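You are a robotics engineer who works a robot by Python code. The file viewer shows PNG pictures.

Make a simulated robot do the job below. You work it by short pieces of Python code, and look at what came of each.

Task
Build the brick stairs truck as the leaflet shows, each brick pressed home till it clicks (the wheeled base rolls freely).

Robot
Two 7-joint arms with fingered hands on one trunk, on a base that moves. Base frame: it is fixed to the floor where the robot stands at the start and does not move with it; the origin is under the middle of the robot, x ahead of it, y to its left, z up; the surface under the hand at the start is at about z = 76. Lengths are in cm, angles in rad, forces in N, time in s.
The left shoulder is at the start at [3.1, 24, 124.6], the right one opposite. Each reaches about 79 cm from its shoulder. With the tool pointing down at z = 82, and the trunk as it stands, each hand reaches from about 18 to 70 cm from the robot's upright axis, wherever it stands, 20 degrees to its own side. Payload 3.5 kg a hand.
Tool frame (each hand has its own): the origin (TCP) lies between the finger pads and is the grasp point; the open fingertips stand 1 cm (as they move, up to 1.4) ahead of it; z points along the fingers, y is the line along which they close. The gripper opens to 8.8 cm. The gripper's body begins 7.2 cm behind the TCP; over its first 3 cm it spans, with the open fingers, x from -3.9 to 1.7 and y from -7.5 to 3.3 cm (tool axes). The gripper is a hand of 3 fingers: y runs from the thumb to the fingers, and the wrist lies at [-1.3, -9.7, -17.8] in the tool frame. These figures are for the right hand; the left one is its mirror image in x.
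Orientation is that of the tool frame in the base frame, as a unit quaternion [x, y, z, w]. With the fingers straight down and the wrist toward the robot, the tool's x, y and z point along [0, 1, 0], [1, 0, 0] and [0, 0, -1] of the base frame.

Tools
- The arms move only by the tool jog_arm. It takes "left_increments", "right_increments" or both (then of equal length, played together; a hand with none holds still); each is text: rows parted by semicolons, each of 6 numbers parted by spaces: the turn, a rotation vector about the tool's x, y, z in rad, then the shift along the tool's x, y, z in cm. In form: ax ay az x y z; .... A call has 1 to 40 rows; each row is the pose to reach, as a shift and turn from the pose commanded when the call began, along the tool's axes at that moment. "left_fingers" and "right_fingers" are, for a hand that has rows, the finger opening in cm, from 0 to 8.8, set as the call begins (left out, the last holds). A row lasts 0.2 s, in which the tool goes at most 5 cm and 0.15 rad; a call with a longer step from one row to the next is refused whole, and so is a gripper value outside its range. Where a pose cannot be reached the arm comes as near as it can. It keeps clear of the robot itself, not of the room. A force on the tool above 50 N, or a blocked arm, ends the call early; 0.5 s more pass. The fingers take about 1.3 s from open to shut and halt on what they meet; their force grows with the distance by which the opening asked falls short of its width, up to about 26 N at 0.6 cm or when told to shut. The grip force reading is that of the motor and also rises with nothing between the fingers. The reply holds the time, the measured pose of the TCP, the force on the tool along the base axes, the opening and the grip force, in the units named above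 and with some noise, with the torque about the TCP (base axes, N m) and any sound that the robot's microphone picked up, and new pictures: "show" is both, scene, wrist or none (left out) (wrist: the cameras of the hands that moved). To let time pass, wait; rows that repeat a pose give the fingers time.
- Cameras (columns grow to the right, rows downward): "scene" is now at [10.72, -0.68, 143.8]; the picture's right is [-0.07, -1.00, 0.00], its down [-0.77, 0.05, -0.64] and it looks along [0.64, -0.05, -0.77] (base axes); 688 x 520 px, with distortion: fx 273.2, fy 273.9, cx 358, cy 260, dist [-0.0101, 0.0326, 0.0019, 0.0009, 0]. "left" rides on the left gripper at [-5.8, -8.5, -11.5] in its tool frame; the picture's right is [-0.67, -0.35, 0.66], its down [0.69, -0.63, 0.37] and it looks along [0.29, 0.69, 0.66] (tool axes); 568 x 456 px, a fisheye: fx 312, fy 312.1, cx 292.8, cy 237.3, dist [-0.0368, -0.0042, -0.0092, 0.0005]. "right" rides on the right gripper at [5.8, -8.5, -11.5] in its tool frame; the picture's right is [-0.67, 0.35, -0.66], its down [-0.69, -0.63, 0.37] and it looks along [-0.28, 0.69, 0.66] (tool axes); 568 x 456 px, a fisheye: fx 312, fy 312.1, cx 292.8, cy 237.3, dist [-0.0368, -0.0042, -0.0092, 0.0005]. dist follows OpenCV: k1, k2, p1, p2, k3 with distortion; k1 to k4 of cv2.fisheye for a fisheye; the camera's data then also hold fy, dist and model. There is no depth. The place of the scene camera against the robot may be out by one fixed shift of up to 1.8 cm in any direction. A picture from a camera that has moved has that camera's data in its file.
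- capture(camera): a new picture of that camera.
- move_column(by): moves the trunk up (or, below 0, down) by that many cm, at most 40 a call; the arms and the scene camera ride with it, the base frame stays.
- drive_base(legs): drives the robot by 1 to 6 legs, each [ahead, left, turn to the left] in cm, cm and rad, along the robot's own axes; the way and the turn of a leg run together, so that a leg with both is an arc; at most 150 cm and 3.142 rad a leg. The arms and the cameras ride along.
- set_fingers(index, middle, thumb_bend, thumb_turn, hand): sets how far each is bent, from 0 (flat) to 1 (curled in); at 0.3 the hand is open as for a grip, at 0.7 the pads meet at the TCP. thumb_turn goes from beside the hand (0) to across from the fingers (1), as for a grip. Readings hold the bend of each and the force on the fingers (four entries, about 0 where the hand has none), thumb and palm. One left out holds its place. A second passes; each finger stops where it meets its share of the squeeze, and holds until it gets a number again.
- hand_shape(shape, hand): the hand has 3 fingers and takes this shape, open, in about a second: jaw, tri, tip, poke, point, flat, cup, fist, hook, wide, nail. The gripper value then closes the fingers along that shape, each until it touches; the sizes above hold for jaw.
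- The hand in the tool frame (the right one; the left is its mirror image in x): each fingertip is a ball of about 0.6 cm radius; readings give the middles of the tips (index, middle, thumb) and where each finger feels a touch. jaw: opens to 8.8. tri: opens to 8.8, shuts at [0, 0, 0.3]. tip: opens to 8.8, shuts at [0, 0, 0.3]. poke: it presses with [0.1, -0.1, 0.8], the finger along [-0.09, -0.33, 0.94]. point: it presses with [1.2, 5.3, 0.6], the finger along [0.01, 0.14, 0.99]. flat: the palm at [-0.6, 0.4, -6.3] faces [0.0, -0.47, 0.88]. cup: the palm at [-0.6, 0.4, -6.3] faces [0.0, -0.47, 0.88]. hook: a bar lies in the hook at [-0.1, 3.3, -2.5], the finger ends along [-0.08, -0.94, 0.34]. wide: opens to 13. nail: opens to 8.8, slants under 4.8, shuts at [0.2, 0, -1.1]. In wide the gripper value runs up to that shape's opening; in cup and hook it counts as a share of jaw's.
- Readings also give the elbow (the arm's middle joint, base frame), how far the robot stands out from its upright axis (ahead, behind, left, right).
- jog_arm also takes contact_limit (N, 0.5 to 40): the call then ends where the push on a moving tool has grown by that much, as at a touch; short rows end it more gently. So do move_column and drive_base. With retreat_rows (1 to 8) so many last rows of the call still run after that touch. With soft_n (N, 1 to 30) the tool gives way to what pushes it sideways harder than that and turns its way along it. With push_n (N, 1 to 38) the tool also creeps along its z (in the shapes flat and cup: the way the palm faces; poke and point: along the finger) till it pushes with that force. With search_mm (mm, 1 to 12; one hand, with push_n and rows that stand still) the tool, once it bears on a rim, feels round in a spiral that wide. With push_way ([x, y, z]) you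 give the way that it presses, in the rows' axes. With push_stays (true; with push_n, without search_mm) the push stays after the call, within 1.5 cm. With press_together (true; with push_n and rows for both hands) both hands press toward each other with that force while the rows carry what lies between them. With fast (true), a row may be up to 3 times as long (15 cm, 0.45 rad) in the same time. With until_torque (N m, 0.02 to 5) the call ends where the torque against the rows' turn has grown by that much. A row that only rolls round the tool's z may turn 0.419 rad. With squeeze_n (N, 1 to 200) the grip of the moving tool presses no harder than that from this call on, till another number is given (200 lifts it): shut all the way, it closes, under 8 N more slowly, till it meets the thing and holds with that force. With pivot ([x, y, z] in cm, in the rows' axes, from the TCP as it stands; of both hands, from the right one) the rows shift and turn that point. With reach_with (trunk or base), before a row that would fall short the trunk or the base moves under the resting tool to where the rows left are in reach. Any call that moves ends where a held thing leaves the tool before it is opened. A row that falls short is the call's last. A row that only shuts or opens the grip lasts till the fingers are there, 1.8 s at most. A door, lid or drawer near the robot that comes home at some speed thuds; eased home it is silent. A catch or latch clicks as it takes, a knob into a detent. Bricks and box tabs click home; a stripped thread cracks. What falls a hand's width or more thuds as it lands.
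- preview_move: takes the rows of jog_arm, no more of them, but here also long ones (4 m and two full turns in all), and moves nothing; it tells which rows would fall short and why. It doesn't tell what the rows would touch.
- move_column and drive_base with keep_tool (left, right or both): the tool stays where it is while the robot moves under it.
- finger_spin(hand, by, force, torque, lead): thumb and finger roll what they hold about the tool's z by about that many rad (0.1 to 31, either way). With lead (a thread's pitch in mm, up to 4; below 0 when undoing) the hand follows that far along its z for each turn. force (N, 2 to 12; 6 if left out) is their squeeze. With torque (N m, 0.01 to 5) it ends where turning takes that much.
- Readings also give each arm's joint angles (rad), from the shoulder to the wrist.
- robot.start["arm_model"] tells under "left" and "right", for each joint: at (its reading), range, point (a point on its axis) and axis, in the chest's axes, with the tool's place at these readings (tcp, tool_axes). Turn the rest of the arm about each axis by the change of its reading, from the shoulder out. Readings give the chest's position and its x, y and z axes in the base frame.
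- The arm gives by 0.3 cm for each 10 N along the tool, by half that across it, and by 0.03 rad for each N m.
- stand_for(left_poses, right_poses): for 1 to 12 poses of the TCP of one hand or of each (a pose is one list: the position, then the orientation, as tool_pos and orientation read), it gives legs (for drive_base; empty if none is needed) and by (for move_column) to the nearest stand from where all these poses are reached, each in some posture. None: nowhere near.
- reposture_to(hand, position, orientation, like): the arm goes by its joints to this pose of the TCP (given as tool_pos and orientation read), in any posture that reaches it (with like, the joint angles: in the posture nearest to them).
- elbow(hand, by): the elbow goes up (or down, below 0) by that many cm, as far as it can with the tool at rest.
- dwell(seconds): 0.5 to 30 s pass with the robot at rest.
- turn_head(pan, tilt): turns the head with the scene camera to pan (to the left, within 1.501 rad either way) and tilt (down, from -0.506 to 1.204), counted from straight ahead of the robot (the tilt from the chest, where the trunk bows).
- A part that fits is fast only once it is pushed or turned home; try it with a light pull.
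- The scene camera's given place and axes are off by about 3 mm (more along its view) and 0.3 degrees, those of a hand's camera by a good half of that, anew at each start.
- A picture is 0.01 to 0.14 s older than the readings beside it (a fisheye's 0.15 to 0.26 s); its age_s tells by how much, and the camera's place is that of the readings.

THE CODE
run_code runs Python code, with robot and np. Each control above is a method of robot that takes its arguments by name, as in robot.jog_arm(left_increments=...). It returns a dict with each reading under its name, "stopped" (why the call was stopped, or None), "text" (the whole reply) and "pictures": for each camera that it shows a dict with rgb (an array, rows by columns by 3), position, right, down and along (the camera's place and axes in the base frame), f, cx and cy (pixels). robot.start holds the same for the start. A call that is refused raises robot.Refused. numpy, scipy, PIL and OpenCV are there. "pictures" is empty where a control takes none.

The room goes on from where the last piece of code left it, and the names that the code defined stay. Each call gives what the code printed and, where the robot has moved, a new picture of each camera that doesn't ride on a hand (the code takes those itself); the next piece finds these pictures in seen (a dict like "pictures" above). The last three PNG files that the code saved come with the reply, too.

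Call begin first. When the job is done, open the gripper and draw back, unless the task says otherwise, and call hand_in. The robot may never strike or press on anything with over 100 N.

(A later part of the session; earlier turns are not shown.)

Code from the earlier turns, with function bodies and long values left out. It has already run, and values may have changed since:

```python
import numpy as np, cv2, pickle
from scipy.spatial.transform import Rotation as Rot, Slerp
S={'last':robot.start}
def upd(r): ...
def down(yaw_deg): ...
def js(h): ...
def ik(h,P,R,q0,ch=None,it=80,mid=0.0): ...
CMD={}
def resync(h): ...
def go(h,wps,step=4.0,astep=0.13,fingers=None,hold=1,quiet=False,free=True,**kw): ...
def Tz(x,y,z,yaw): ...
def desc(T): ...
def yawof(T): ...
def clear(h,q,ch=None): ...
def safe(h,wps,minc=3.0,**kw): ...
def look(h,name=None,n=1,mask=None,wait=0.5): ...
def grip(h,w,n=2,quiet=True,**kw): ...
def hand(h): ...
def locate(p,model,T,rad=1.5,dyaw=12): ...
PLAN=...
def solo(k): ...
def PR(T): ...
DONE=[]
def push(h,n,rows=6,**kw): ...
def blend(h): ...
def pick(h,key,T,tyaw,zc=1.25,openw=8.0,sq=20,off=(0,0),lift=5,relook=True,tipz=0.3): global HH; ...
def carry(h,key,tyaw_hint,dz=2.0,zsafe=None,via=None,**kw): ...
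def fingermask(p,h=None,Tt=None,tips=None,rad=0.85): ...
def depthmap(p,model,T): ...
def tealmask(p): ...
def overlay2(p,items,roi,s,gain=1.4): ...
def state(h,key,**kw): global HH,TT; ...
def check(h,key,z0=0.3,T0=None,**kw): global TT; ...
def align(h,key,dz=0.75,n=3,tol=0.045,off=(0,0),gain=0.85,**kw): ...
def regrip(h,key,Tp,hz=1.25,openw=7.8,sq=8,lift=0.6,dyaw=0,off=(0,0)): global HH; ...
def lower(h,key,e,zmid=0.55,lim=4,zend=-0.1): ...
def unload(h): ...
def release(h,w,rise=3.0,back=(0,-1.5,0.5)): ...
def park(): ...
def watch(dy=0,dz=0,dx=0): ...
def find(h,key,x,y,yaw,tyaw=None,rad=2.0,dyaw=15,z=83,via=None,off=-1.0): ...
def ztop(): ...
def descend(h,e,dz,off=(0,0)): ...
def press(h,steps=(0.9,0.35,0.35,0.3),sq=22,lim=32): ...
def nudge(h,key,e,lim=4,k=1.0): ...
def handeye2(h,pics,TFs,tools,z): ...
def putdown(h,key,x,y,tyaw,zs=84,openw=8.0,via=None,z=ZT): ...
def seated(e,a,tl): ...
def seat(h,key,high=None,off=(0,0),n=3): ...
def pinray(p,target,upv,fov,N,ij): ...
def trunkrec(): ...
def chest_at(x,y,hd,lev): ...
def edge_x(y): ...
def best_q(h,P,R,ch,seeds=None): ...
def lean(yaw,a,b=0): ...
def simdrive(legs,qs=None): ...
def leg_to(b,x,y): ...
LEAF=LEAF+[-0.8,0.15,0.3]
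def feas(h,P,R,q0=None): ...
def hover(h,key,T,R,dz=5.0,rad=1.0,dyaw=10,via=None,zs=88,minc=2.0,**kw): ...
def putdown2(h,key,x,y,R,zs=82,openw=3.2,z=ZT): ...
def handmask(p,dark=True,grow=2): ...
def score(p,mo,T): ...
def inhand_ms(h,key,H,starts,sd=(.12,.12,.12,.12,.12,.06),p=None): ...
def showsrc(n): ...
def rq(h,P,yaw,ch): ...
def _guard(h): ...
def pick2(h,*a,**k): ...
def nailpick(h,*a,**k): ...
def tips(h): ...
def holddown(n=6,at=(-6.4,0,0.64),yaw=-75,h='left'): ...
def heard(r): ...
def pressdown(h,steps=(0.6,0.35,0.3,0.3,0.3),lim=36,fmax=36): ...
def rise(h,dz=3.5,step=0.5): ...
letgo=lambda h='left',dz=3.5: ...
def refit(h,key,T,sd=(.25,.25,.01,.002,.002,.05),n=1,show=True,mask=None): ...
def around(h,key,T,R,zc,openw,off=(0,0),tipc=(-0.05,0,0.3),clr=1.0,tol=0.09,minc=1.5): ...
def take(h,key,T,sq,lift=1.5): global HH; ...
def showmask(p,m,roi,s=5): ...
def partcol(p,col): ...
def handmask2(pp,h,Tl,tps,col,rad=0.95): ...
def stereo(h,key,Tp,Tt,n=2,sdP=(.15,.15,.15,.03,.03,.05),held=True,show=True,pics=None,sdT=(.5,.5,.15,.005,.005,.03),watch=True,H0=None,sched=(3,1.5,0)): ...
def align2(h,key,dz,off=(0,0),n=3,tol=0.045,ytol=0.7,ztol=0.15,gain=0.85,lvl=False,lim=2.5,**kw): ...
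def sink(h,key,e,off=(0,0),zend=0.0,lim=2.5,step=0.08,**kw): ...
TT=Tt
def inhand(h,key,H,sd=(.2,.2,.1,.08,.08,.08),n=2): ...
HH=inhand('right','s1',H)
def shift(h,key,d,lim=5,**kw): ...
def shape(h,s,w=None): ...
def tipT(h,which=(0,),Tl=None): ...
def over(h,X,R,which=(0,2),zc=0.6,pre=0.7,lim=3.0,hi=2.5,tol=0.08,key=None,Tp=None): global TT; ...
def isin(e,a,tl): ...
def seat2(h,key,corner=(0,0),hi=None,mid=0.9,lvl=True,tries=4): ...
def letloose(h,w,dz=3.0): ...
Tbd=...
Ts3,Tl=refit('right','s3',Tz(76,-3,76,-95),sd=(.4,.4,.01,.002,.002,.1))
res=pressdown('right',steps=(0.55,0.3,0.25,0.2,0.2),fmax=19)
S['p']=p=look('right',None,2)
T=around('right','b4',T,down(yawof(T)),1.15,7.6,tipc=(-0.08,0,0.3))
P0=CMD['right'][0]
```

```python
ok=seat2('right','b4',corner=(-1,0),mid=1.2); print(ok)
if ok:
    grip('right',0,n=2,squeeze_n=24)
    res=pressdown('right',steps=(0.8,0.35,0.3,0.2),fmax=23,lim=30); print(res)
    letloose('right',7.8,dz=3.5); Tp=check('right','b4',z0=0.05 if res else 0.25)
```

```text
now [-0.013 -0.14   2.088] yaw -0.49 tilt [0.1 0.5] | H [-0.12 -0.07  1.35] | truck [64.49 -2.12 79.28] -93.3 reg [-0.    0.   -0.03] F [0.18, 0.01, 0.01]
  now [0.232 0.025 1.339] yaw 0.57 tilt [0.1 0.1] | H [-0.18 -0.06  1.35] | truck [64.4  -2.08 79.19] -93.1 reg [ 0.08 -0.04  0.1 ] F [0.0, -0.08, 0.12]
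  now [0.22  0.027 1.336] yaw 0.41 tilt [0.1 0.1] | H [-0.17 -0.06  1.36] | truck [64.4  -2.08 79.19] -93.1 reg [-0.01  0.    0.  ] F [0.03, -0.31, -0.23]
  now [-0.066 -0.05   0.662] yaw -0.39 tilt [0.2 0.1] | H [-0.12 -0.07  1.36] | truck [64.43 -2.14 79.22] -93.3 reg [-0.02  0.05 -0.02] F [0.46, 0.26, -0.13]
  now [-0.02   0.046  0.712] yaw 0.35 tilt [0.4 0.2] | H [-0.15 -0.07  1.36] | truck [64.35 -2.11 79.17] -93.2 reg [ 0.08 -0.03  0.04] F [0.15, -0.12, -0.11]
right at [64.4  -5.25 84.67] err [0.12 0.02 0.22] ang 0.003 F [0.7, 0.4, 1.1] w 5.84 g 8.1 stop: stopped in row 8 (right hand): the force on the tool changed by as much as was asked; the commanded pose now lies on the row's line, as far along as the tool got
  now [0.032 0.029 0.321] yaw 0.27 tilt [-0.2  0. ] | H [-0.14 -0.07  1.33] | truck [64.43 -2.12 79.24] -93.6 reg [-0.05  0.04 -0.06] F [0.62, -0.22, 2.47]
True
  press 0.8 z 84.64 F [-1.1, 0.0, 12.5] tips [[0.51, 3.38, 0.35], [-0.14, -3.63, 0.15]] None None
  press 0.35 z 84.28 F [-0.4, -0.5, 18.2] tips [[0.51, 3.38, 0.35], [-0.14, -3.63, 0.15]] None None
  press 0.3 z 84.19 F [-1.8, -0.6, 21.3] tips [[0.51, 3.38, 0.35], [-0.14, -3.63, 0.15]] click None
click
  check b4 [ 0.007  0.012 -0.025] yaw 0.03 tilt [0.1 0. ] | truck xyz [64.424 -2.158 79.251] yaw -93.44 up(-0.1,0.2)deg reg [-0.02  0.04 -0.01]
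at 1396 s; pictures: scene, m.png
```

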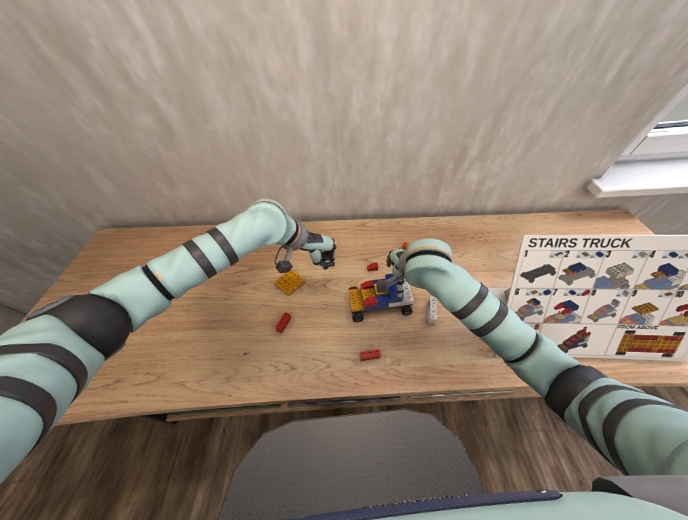

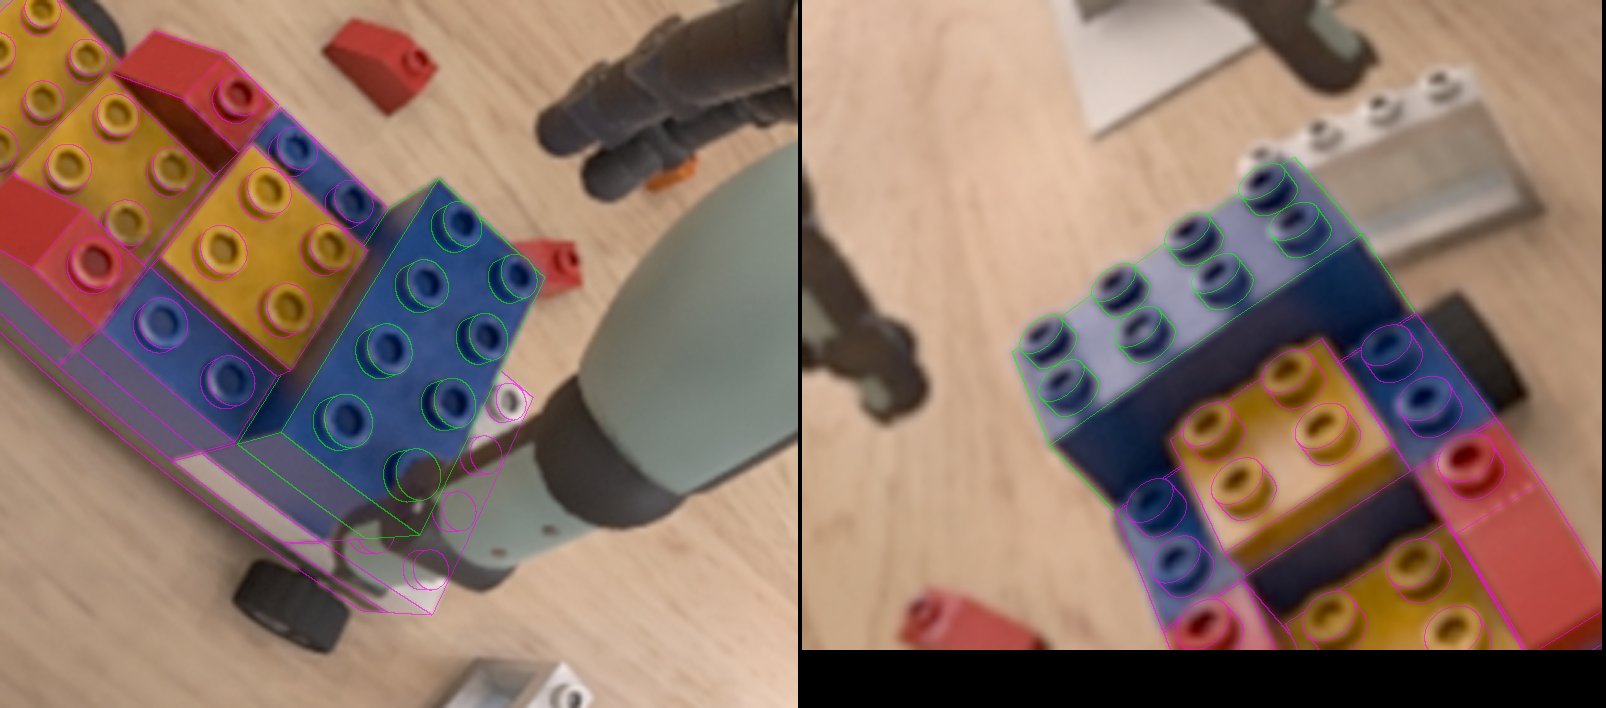

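```python
DONE.append('b4'); park()
shape('right','tip',2.9)
P0=CMD['right'][0]
safe('right',[([P0[0],P0[1],90],None),([76.2,-3.5,90],down(-5))])
safe('right',[([76.2,-3.5,82],down(-5))],step=1.0,hold=3,contact_limit=4)
S['p']=p=look('right',None,2)
T=locate(p,solo('s3'),Ts3,rad=0.6,dyaw=6); print(desc(T))
T=around('right','s3',T,down(yawof(T)+90),1.55,2.8,off=(0.35,0))
take('right','s3',T,5,lift=2.0)
P0=CMD['right'][0]
safe('right',[([P0[0],P0[1],89.5],None)],step=2.5)
carry('right','s3',-3,dz=3.0)
watch(dy=-4,dz=2)
e=state('right','s3',sdP=(.3,.3,.3,.05,.05,.08))
```

```text
right at [76.32 -3.65 90.09] err [ 0.12 -0.15  0.09] ang 0.001 F [-0.3, 0.6, 0.3] w 3.02 g 0.0 stop: None
right at [76.02 -3.47 81.86] err [-0.18  0.03 -0.14] ang 0.004 F [-0.4, 0.8, 0.2] w 3.02 g 0.1 stop: None
xyz [76.198 -3.125 75.997] yaw -94.75 up(-0.0,0.0)deg
  off by [-0.05  0.03  0.06] tips [[0.01, 2.0, 0.33], [-0.03, -2.09, 0.11]]
right tip w 1.31 g 5.0 tips [[0.16, 1.1, 0.32], [-0.83, -0.19, -4.6], [0.02, -1.28, 0.27]] bend [0.65, 0.97, 0.63, 1.0] ff [4.6, 0.0, 0.1, 0.0, 4.7, 0.1] F [-0.2, -0.8, -0.7]
   touch [[-0.03, 0.65, 0.4], None, [0.04, -0.82, 0.18]] pos [76.06 -3.48 77.71]
right tip w 1.31 g 5.3 tips [[0.16, 1.1, 0.32], [-0.78, -0.2, -4.69], [0.02, -1.28, 0.27]] bend [0.65, 0.99, 0.63, 1.0] ff [4.6, 0.0, 0.0, 0.0, 4.6, 0.1] F [-0.2, -0.4, 0.8]
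  in hand [ 0.32 -0.08  1.78] expected [0.41 0.06 1.72] rot [ 1.4  0.4 -1.3]
right at [76.09 -3.51 89.42] err [-0.12 -0.04 -0.08] ang 0.003 F [-0.4, 0.0, 0.1] w 1.09 g 5.3 stop: None
right at [62.04 -2.28 87.91] err [0.01 0.02 0.04] ang 0.003 F [-0.2, 0.2, -0.1] w 1.09 g 4.3 stop: None
right tip w 1.09 g 4.3 tips [[0.16, 1.1, 0.32], [-0.78, -0.2, -4.69], [0.11, -1.26, 0.28]] bend [0.65, 0.99, 0.65, 1.0] ff [4.8, 0.0, 0.0, 0.0, 4.7, 0.1] F [-0.2, 0.2, -0.1]
  now [0.037 0.052 2.988] yaw -0.34 tilt [ 1.7 -0.5] | H [0.37 0.01 1.8 ] | truck [64.49 -2.08 79.22] -93.4 reg [-0.01 -0.04  0.02] F [0.05, 0.11, 0.0]
at 1423 s; pictures: scene, f.png, h.png, m.png
```

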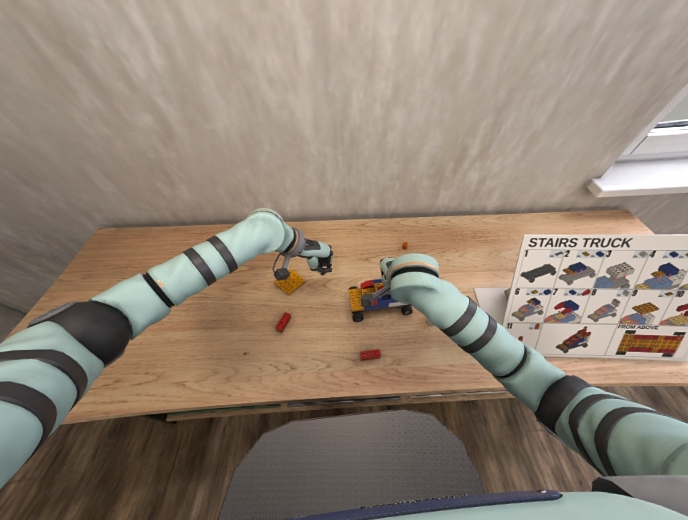

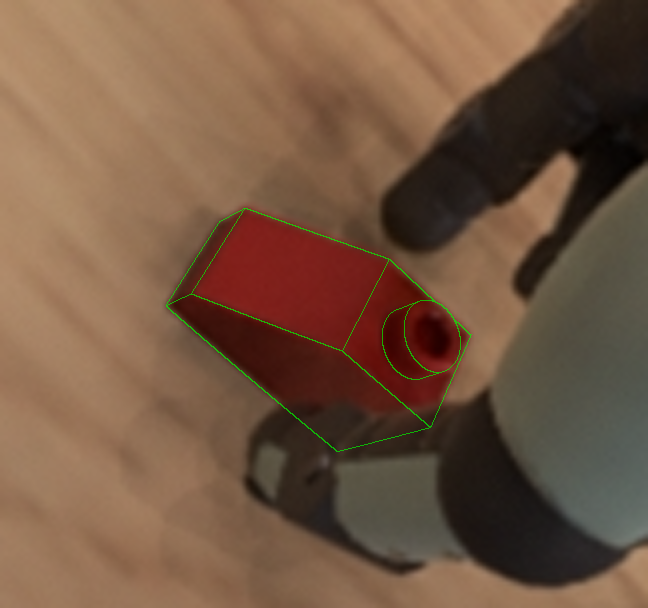

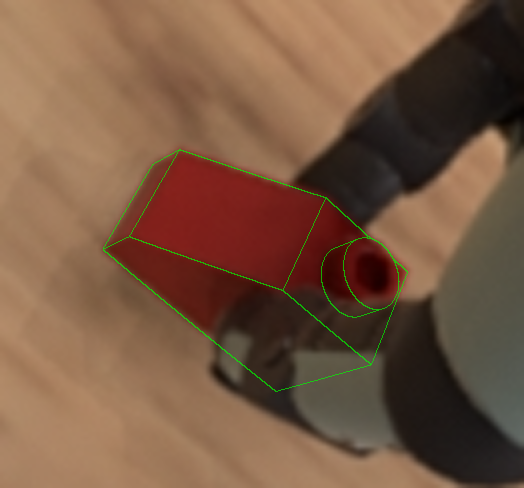

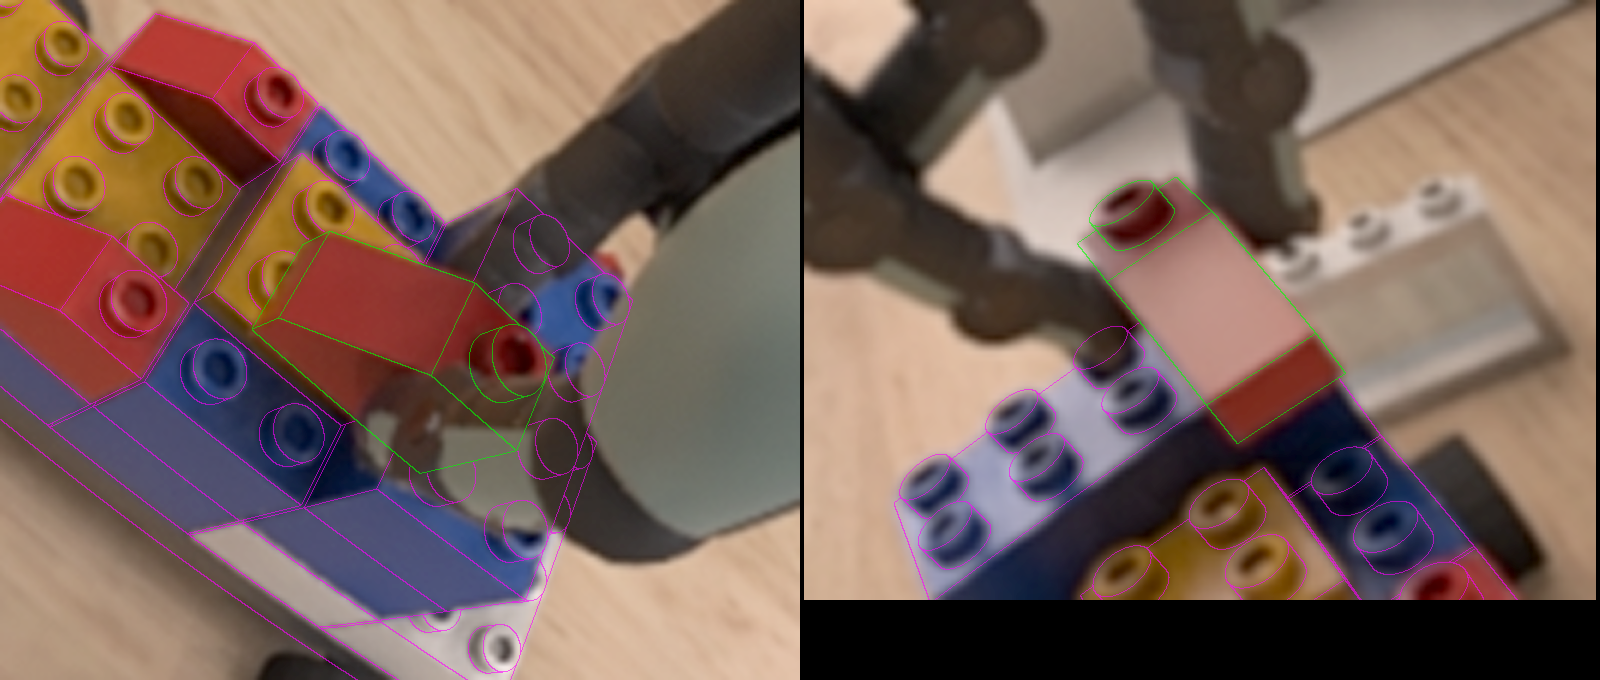

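```python
open('lib13.py','a').write('''
def pressdown(h,steps=(0.6,0.35,0.3,0.3,0.3),lim=36,fmax=36,fw=0.0,relax=True):
    for k,d in enumerate(steps):
        P,R=CMD[h]; n=int(np.ceil(d/0.15)); dv=np.array([0,0,-d])+fw*d*R.apply([0,1,0])*[1,1,0]
        if k and relax:
            F=np.array(S['last'][h+'_ft_force']); ax=TT[:3,1]; f=F@ax
            if abs(f)>2: dv+=ax*np.clip(0.015*f,-0.08,0.08)
        v=R.inv().apply(dv)
        rows=';'.join('0 0 0 %.4f %.4f %.4f'%tuple(v*min(1,(i+1)/n)) for i in range(n+1))
        r=upd(robot.jog_arm(**{h+'_increments':rows},contact_limit=lim))
        if r['stopped']: resync(h)
        else: CMD[h]=(P+dv,R)
        print('  press',d,'z',r[h+'_tool_pos'][2],'F',r[h+'_ft_force'],'tips',np.round(tips(h)[[0,2]],2).tolist(),heard(r),r['stopped'])
        if heard(r): return heard(r)
        if r['stopped'] or r[h+'_ft_force'][2]>fmax: break
def pokeslope(key):
    t=PLAN[key]['t']
    shape('right','poke')
    over('right',(t[0]+0.7,t[1]-0.03,t[2]+0.3+1.92+0.42),down(yawof(TT)+90),which=(0,),key=key)
    res=pressdown('right',steps=(0.45,0.25,0.2,0.2,0.2),fmax=17,fw=0.1); print(res)
    rise('right',3.0)
    check('right',key,z0=0.05 if res else 0.2)
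    return res
''')
exec(open('lib13.py').read())
ok=seat2('right','s3',corner=(1,1),hi=2.6); print(ok)
if ok:
    letloose('right',2.6,dz=3.0); res=pokeslope('s3')
```

```text
now [0.036 0.057 2.987] yaw -0.24 tilt [ 1.8 -0.4] | H [0.37 0.01 1.81] | truck [64.49 -2.08 79.22] -93.4 reg [ 0.01  0.01 -0.  ] F [0.03, -0.08, 0.0]
  now [-0.329 -0.226  2.537] yaw -0.14 tilt [-0.3  0.1] | H [ 0.37 -0.    1.8 ] | truck [64.42 -2.11 79.32] -93.5 reg [ 0.05  0.02 -0.1 ] F [-0.11, -0.03, -0.2]
  now [-0.323 -0.227  2.535] yaw -0.11 tilt [-0.3  0.1] | H [ 0.37 -0.    1.8 ] | truck [64.42 -2.1  79.32] -93.5 reg [-0. -0. -0.] F [0.04, -0.19, 0.03]
  now [-0.157 -0.305  1.034] yaw 0.02 tilt [-0.1  0.9] | H [ 0.38 -0.02  1.8 ] | truck [64.49 -2.13 79.21] -93.4 reg [-0.07  0.03  0.11] F [0.26, 0.27, 0.29]
  now [-0.157 -0.304  1.03 ] yaw -0.04 tilt [0.  0.8] | H [ 0.37 -0.02  1.81] | truck [64.49 -2.13 79.21] -93.4 reg [-0.  0.  0.] F [-0.02, 0.05, 0.03]
  now [ 0.017 -0.057  0.722] yaw -0.50 tilt [-1.   0.7] | H [ 0.38 -0.04  1.77] | truck [64.48 -2.09 79.23] -93.4 reg [ 0.01 -0.04 -0.01] F [0.08, 0.12, -0.01]
right at [62.16 -2.17 85.1 ] err [0.06 0.08 0.18] ang 0.006 F [-2.4, -0.1, 2.4] w 1.2 g 4.9 stop: stopped in row 9 (right hand): the force on the tool changed by as much as was asked; the commanded pose now lies on the row's line, as far along as the tool got
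  now [0.005 0.012 0.302] yaw 0.38 tilt [2.  3.3] | H [ 0.42 -0.13  1.7 ] | truck [64.44 -1.91 79.26] -93.4 reg [ 0.06  0.01 -0.04] F [-1.63, 0.16, 1.83]
  now [ 0.004 -0.003  0.31 ] yaw 0.26 tilt [2.  3.2] | H [ 0.42 -0.12  1.74] | truck [64.44 -1.9  79.25] -93.4 reg [-0.01  0.01  0.02] F [-0.71, -0.28, -0.35]
  now [0.007 0.    0.313] yaw 0.12 tilt [2.  2.3] | H [ 0.42 -0.09  1.72] | truck [64.49 -2.   79.22] -93.4 reg [-0.04  0.02  0.04] F [-0.09, -0.07, 0.76]
True
right at [61.76 -2.71 86.57] err [-0.09  0.11  0.63] ang 0.009 F [0.3, -0.3, -0.2] w 0.01 g 0.1 stop: stopped in row 10 (right hand): the force on the tool changed by as much as was asked; the commanded pose now lies on the row's line, as far along as the tool got
  tips at [[0.7, -2.63, 7.11]] aim [ 0.7  -2.43  7.08]
  press 0.45 z 86.41 F [0.0, -0.2, 4.5] tips [[0.2, -0.15, 0.22], [0.53, -0.31, -3.59]] None None
  press 0.25 z 86.14 F [-0.6, -0.3, 7.0] tips [[0.2, -0.15, 0.22], [0.53, -0.31, -3.59]] None None
  press 0.2 z 86.15 F [-0.6, -0.2, 13.0] tips [[0.2, -0.15, 0.22], [0.54, -0.23, -3.39]] click None
click
  check s3 [-0.009  0.02   0.003] yaw 0.39 tilt [1.1 0.1] | truck xyz [64.448 -2.232 79.226] yaw -93.37 up(-0.1,0.0)deg reg [ 0.02 -0.   -0.02]
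at 1451 s; pictures: scene, m.png
```

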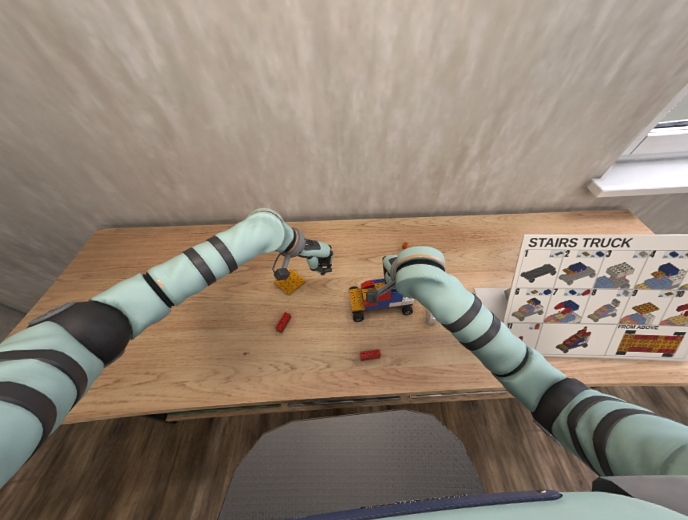

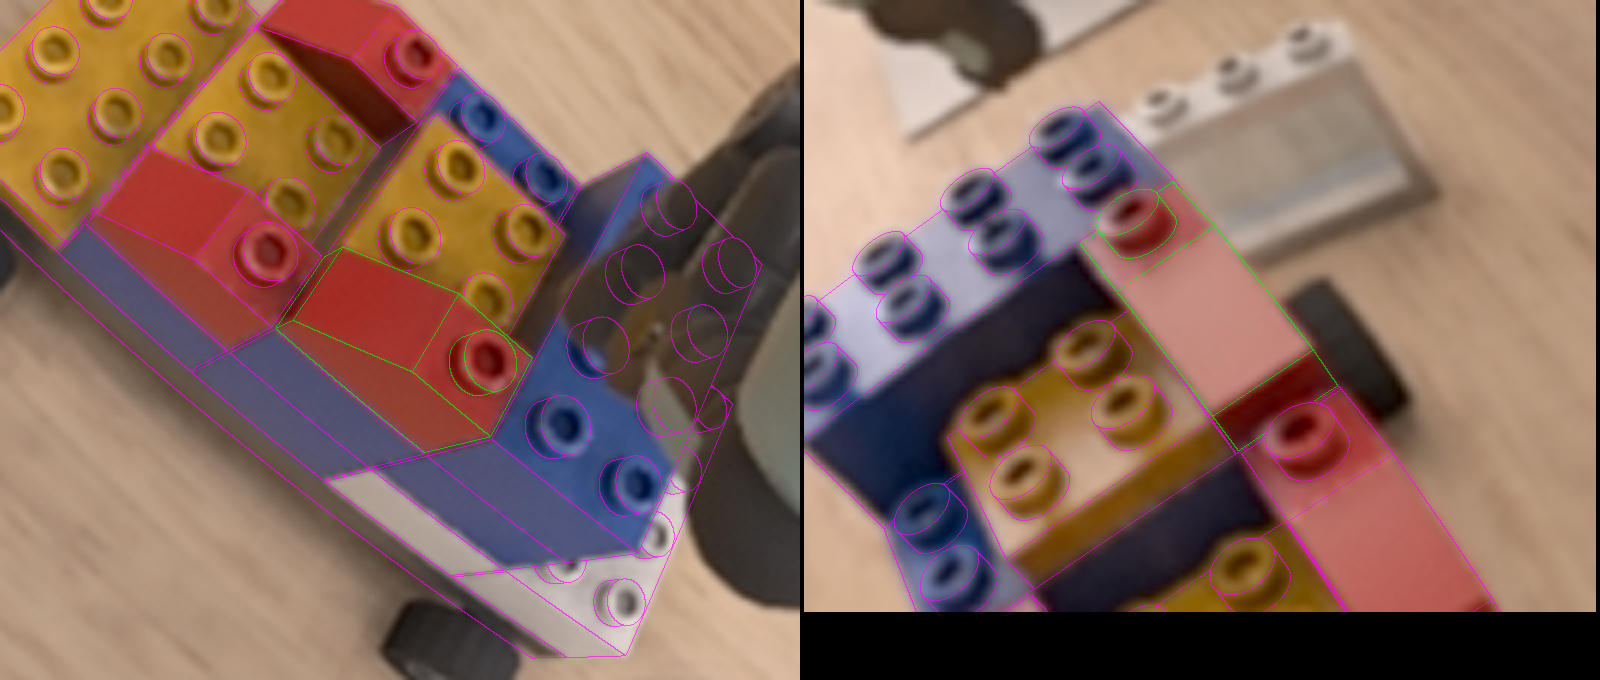

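```python
DONE.append('s3'); park()
shape('right','tip',2.9)
P0=CMD['right'][0]
safe('right',[([P0[0],P0[1],90],None),([73.5,-9,89],down(10))]); js('right')
for z in (83,77.8): print(feas('right',[73.5,-11.3,z],down(34)))
R=down(34)*Rot.from_rotvec([0,0.2,0]); print(R.apply([0,0,1]),feas('right',[73.5,-11.3,77.8],R))
R=down(34)*Rot.from_rotvec([0,-0.2,0]); print(R.apply([0,0,1]),feas('right',[73.5,-11.3,77.8],R))
print(LEAF.shape if hasattr(LEAF,'shape') else None)
```

```text
right at [73.37 -8.66 88.81] err [-0.13  0.34 -0.19] ang 0.004 F [0.0, -0.1, -0.9] w 2.78 g 0.1 stop: None
  clearance now [ 6.7 19.9 17.5]
right q [0.632, 0.489, -0.497, 1.543, 0.89, -1.398, 0.754] elbow [38.17, -24.16, 102.38]
clear [ 2.  18.9 17.8] e 0.0 marg 0.95(j2) elb 1.24 | every row is in reach right fingertips at the last pose, as now bent (
clear [ 1.7 14.1 17.8] e 0.0 marg 0.89(j2) elb 1.05 | every row is in reach right fingertips at the last pose, as now bent (
[-0.111  0.165 -0.98 ] clear [ 0.5 13.5 17.7] e 0.0 marg 0.79(j4) elb 0.83 | every row is in reach right fingertips at the last pose, as now bent (
[ 0.111 -0.165 -0.98 ] clear [ 3.4 14.  17.8] e 0.0 marg 0.91(j2) elb 1.19 | every row is in reach right fingertips at the last pose, as now bent (
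(1050, 3)
at 1459 s; pictures: scene
```

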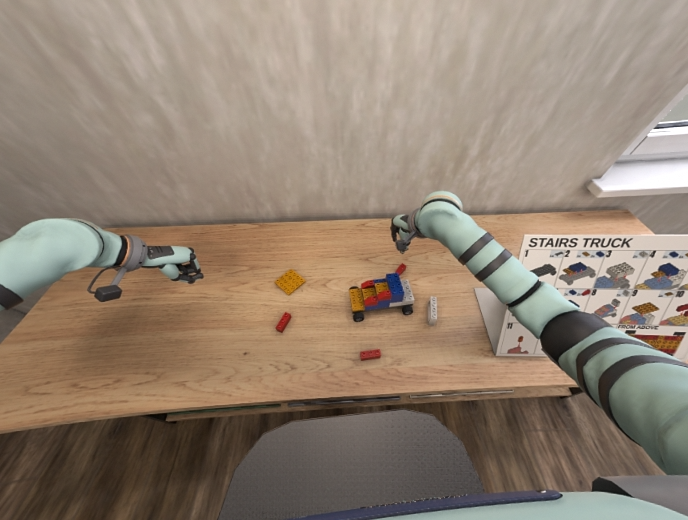

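```python
r=upd(robot.elbow(hand='right',by=-6)); resync('right'); js('right'); print(clear('right',S['last']['right_joint angles']))
for z in (83,77.8): print(feas('right',[73.5,-11.3,z],down(34)))
q=np.array(S['last']['right_joint angles'])
for s in ([0.5,0.2,0.0,1.05,0.9,-1.2,-0.3],[0.55,0.0,0.4,1.05,0.6,-1.4,-0.4]):
    q,e,pts,m=ik('right',[73.5,-11.3,77.8],down(34),s); print(q.round(2),round(e,2),m.min().round(2),clear('right',q).round(1))
```

```text
right q [0.529, 0.031, 0.024, 1.534, 0.621, -1.599, 0.335] elbow [36.36, -12.33, 98.06]
[11.396 15.379 17.491]
clear [ 4.9 15.3 17.8] e 0.0 marg 0.60(j2) elb 1.23 | every row is in reach right fingertips at the last pose, as now bent (
clear [ 4.5 13.7 17.8] e 0.0 marg 0.60(j2) elb 1.05 | every row is in reach right fingertips at the last pose, as now bent (
[ 0.57  0.19 -0.02  1.05  0.96 -1.21 -0.4 ] 0.01 0.59 [ 4.6 13.6 17.8]
[ 0.61 -0.03  0.37  1.05  0.73 -1.34 -0.58] 0.0 0.38 [ 6.3 13.5 17.8]
at 1460 s; pictures: scene
```

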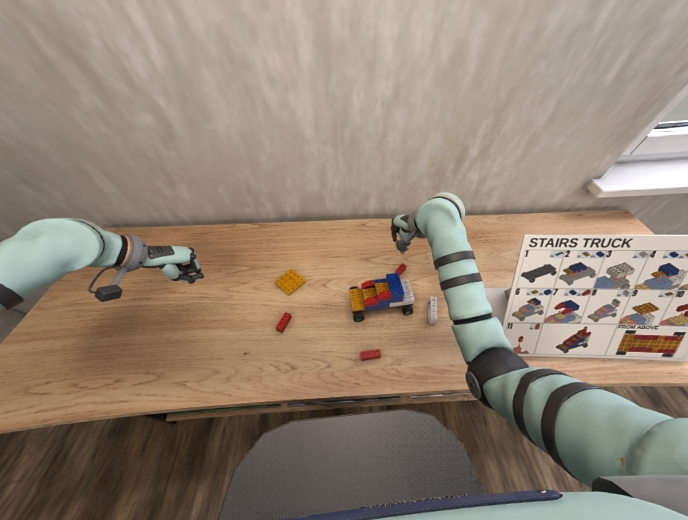

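```python
safe('right',[([73.5,-11,86],down(34)),([73.5,-11.3,82],down(34))],step=1.5,hold=3,contact_limit=5); js('right')
S['p']=p=look('right',None,2)
T=locate(p,solo('s4'),Tz(73.6,-11,76,-56),rad=1.0,dyaw=8); print(desc(T))
T=around('right','s4',T,down(yawof(T)+90),1.55,2.8,off=(0.35,0))
take('right','s4',T,5,lift=2.0)
P0=CMD['right'][0]
safe('right',[([73.5,-10,83],down(15)),([73,-7,89.5],down(0))],step=2.5,astep=0.1)
carry('right','s4',-3,dz=3.0)
watch(dy=-4,dz=2)
e=state('right','s4',sdP=(.3,.3,.3,.05,.05,.08))
```

```text
right at [ 73.87 -11.65  82.1 ] err [ 0.37 -0.35  0.1 ] ang 0.003 F [0.3, -0.4, 0.4] w 2.78 g 0.0 stop: None
  clearance now [ 4.  15.5 17.6]
right q [0.576, 0.257, -0.087, 1.199, 1.04, -1.342, -0.236] elbow [37.39, -18.48, 99.83]
xyz [ 73.588 -10.868  75.996] yaw -54.80 up(-0.0,-0.0)deg
  clearance now [ 4.4 14.7 17.9]
  off by [ 0.02 -0.03 -0.  ] tips [[-0.03, 2.07, 0.23], [0.02, -2.16, 0.29]]
right tip w 1.2 g 5.0 tips [[0.05, 1.26, 0.36], [-0.81, -0.3, -4.63], [0.01, -1.21, 0.18]] bend [0.64, 0.98, 0.64, 1.0] ff [5.0, 0.0, 0.1, 0.0, 5.1, 0.0] F [0.5, 0.3, 0.2]
   touch [[0.0, 0.83, 0.26], None, [0.02, -0.8, 0.21]] pos [ 73.71 -11.22  77.74]
right tip w 1.11 g 4.8 tips [[0.03, 1.02, 0.3], [-0.74, -0.29, -4.64], [-0.05, -1.09, 0.29]] bend [0.66, 0.99, 0.64, 1.0] ff [3.5, 0.1, 0.0, 0.1, 3.7, 0.0] F [0.5, 0.7, -0.5]
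  in hand [0.2  0.13 1.86] expected [0.33 0.08 1.75] rot [2.5 0.4 0.3]
right at [72.97 -7.1  89.67] err [-0.03 -0.1   0.17] ang 0.008 F [0.8, 0.6, 0.2] w 1.14 g 5.3 stop: None
right at [66.63 -2.3  87.91] err [ 0.01  0.24 -0.01] ang 0.002 F [-0.2, -0.3, -0.2] w 1.14 g 4.5 stop: None
right tip w 1.14 g 4.5 tips [[0.03, 1.02, 0.3], [-0.75, -0.17, -4.82], [0.19, -1.09, 0.2]] bend [0.67, 1.0, 0.65, 1.0] ff [3.6, 0.0, 0.0, 0.0, 3.7, 0.0] F [-0.2, -0.3, -0.2]
  now [ 0.191 -0.076  3.001] yaw 3.40 tilt [ 0.4 -2.1] | H [-0.05  0.1   1.91] | truck [64.44 -2.2  79.24] -93.5 reg [ 0.02 -0.04 -0.04] F [0.23, 0.2, 0.04]
at 1479 s; pictures: scene, f.png, h.png, m.png
```

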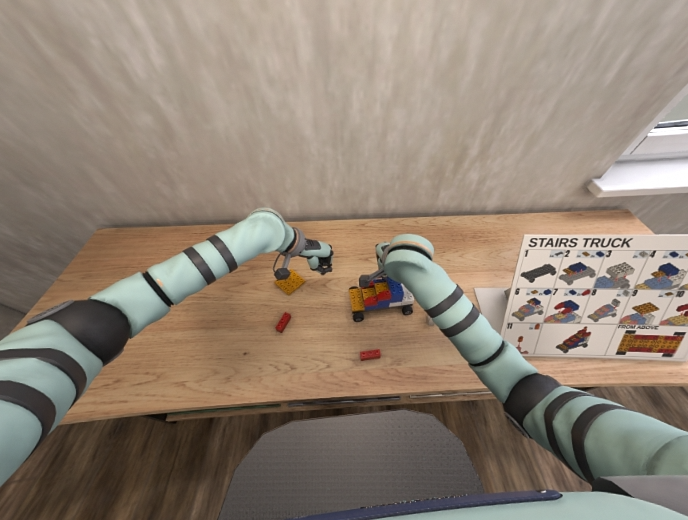

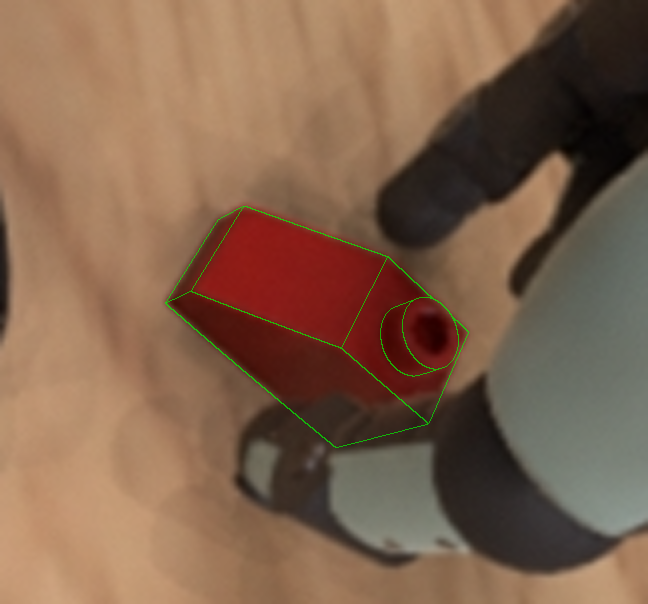

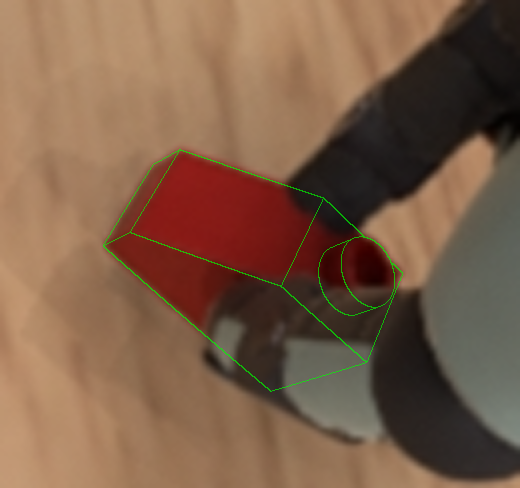

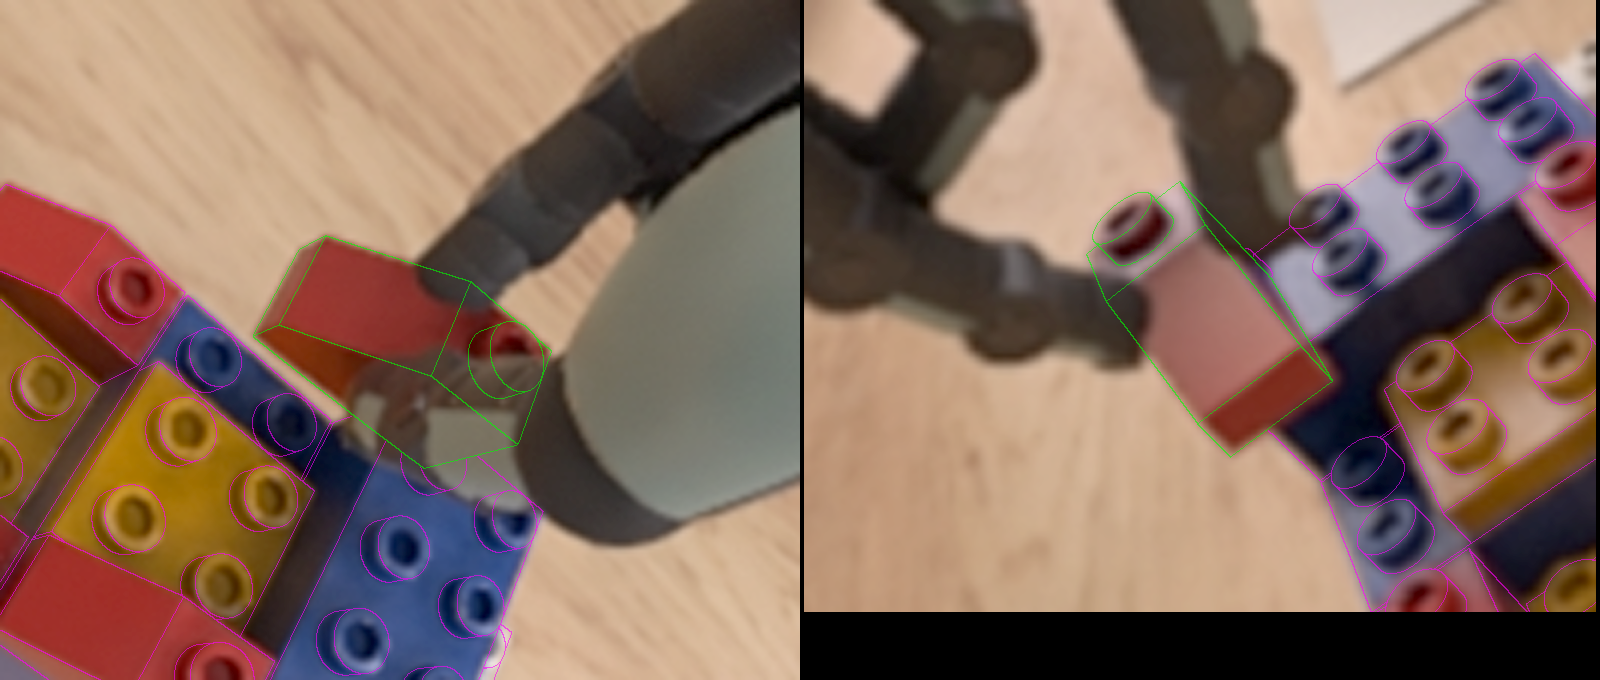

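```python
e,a,tl,turn,Tl=e
def quick(h,e,a,Tl,off,dz,step=0.8,lim=3):
    c=(Tl@HH)[:3,3]; v=TT[:3,:3]@(np.r_[off,dz]-e); dR=Rot.from_rotvec([0,0,-np.radians(a)*0.9]); P,R=CMD[h]
    Pn=P+v+dR.apply(Tl[:3,3]-c)-(Tl[:3,3]-c)
    return go(h,[([Pn[0],Pn[1],P[2]+0.15*v[2]],dR*R),(Pn,dR*R)],step=step,astep=0.08,hold=1,quiet=True,contact_limit=lim)
quick('right',e,a,Tl,(-0.18,0.12),0.8)
p=look('right',None,1,wait=0); q=look('left',None,1,wait=0)
e,a,tl,turn,Tl=state('right','s4',pics=(p,q),sdP=(.3,.3,.3,.08,.08,.08)); hand('right')
```

```text
now [-0.056  0.145  0.86 ] yaw -3.59 tilt [-0.8 -1.6] | H [-0.    0.05  1.83] | truck [64.42 -2.16 79.23] -93.5 reg [ 0.03 -0.03  0.  ] F None
right tip w 1.17 g 5.0 tips [[0.09, 0.98, 0.3], [-0.75, -0.17, -4.82], [0.1, -1.07, 0.16]] bend [0.67, 1.0, 0.65, 1.0] ff [4.2, 0.0, 0.0, 0.0, 4.1, 0.0] F [0.3, -0.2, -0.2]
at 1481 s; pictures: scene, m.png
```

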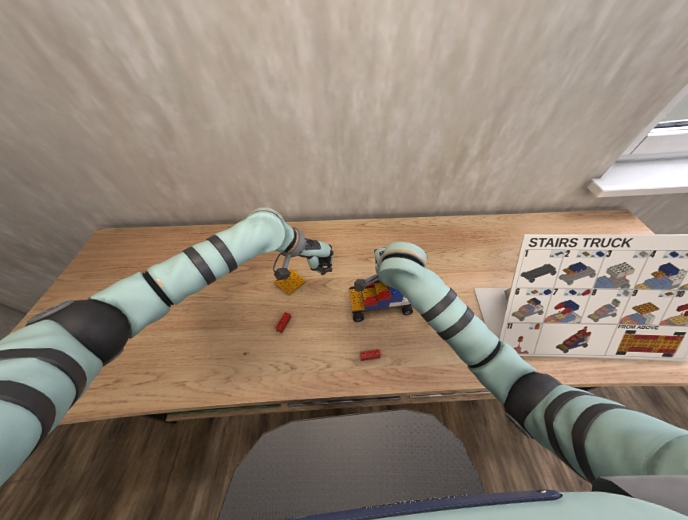

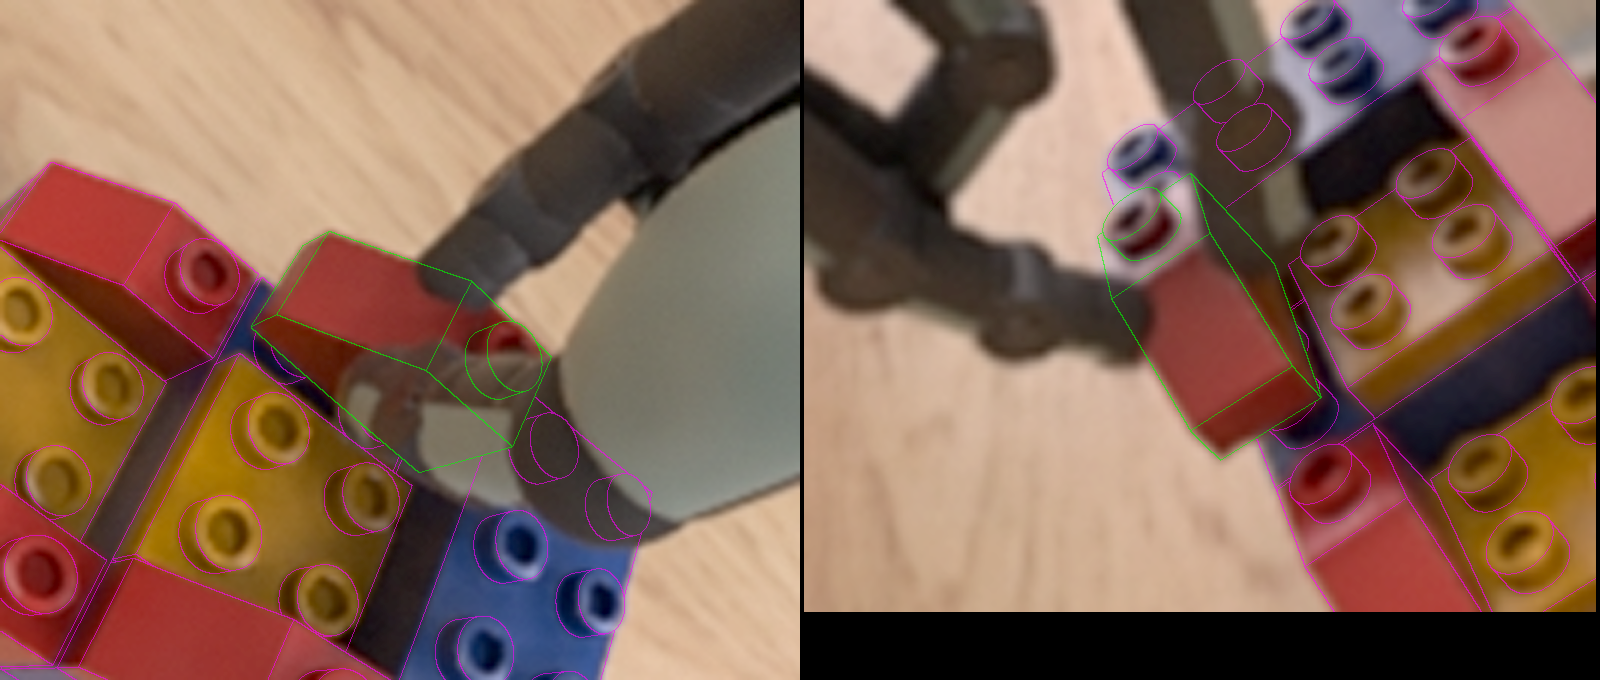

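```python
quick('right',e,a,Tl,(-0.03,0.05),0.7,step=0.4)
e,a,tl,turn,Tl=state('right','s4',n=1,sdP=(.2,.2,.2,.05,.05,.06))
if np.abs(e[:2]).max()<0.2 and abs(a)<2.0:
    e,a,tl=sink('right','s4',e,off=(0,0),zend=0.1,lim=3,n=1,sdP=(.2,.2,.2,.06,.06,.06)); print(isin(e,a,tl))
```

```text
now [-0.035  0.001  0.761] yaw 3.59 tilt [-1.3 -1.3] | H [-0.09  0.05  1.87] | truck [64.44 -2.15 79.21] -93.5 reg [-0.01 -0.    0.04] F [-0.16, -0.05, -0.23]
at 1483 s; pictures: scene, m.png
```

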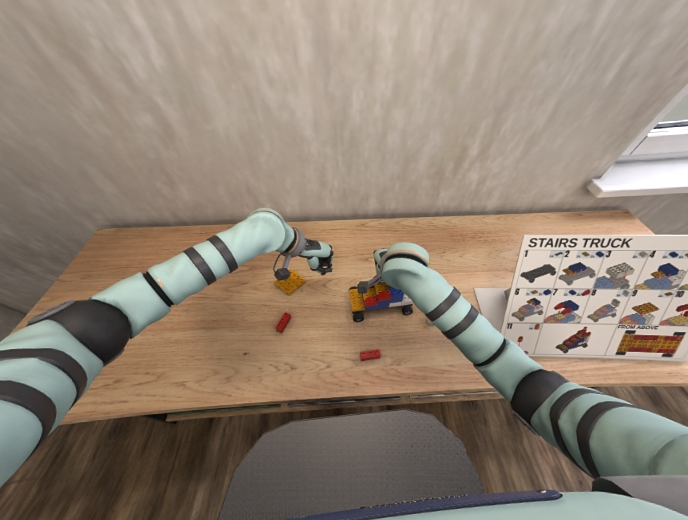

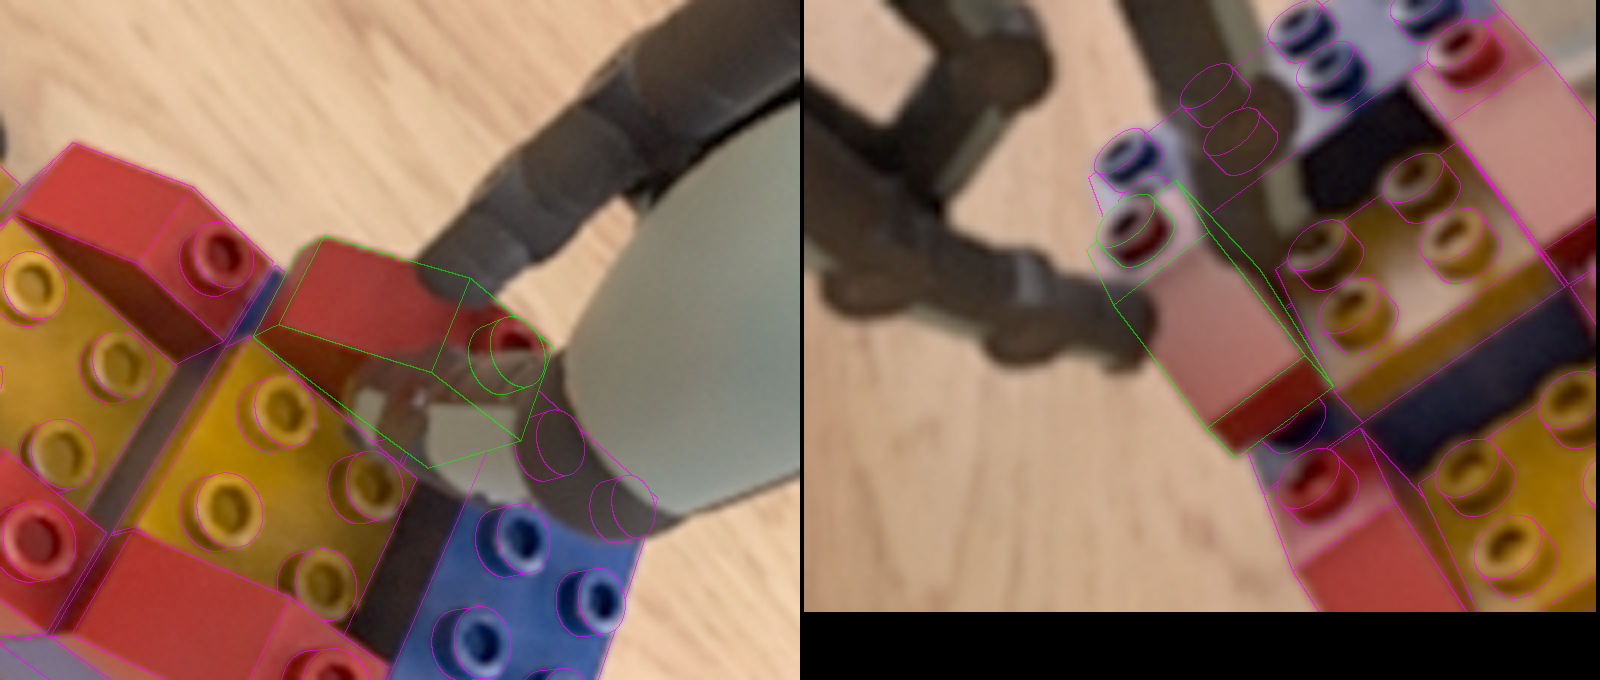

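```python
quick('right',e,a*0.5,Tl,(-0.06,0.14),0.42,step=0.15)
e,a,tl,turn,Tl=state('right','s4',n=1,sdP=(.2,.2,.2,.06,.06,.06))
```

```text
now [-0.076  0.126  0.455] yaw -1.17 tilt [ 1.5 -0.8] | H [0.03 0.06 1.83] | truck [64.46 -2.08 79.25] -93.5 reg [-0.02  0.05 -0.04] F [0.3, 0.07, 0.93]
at 1484 s; pictures: scene, m.png
```

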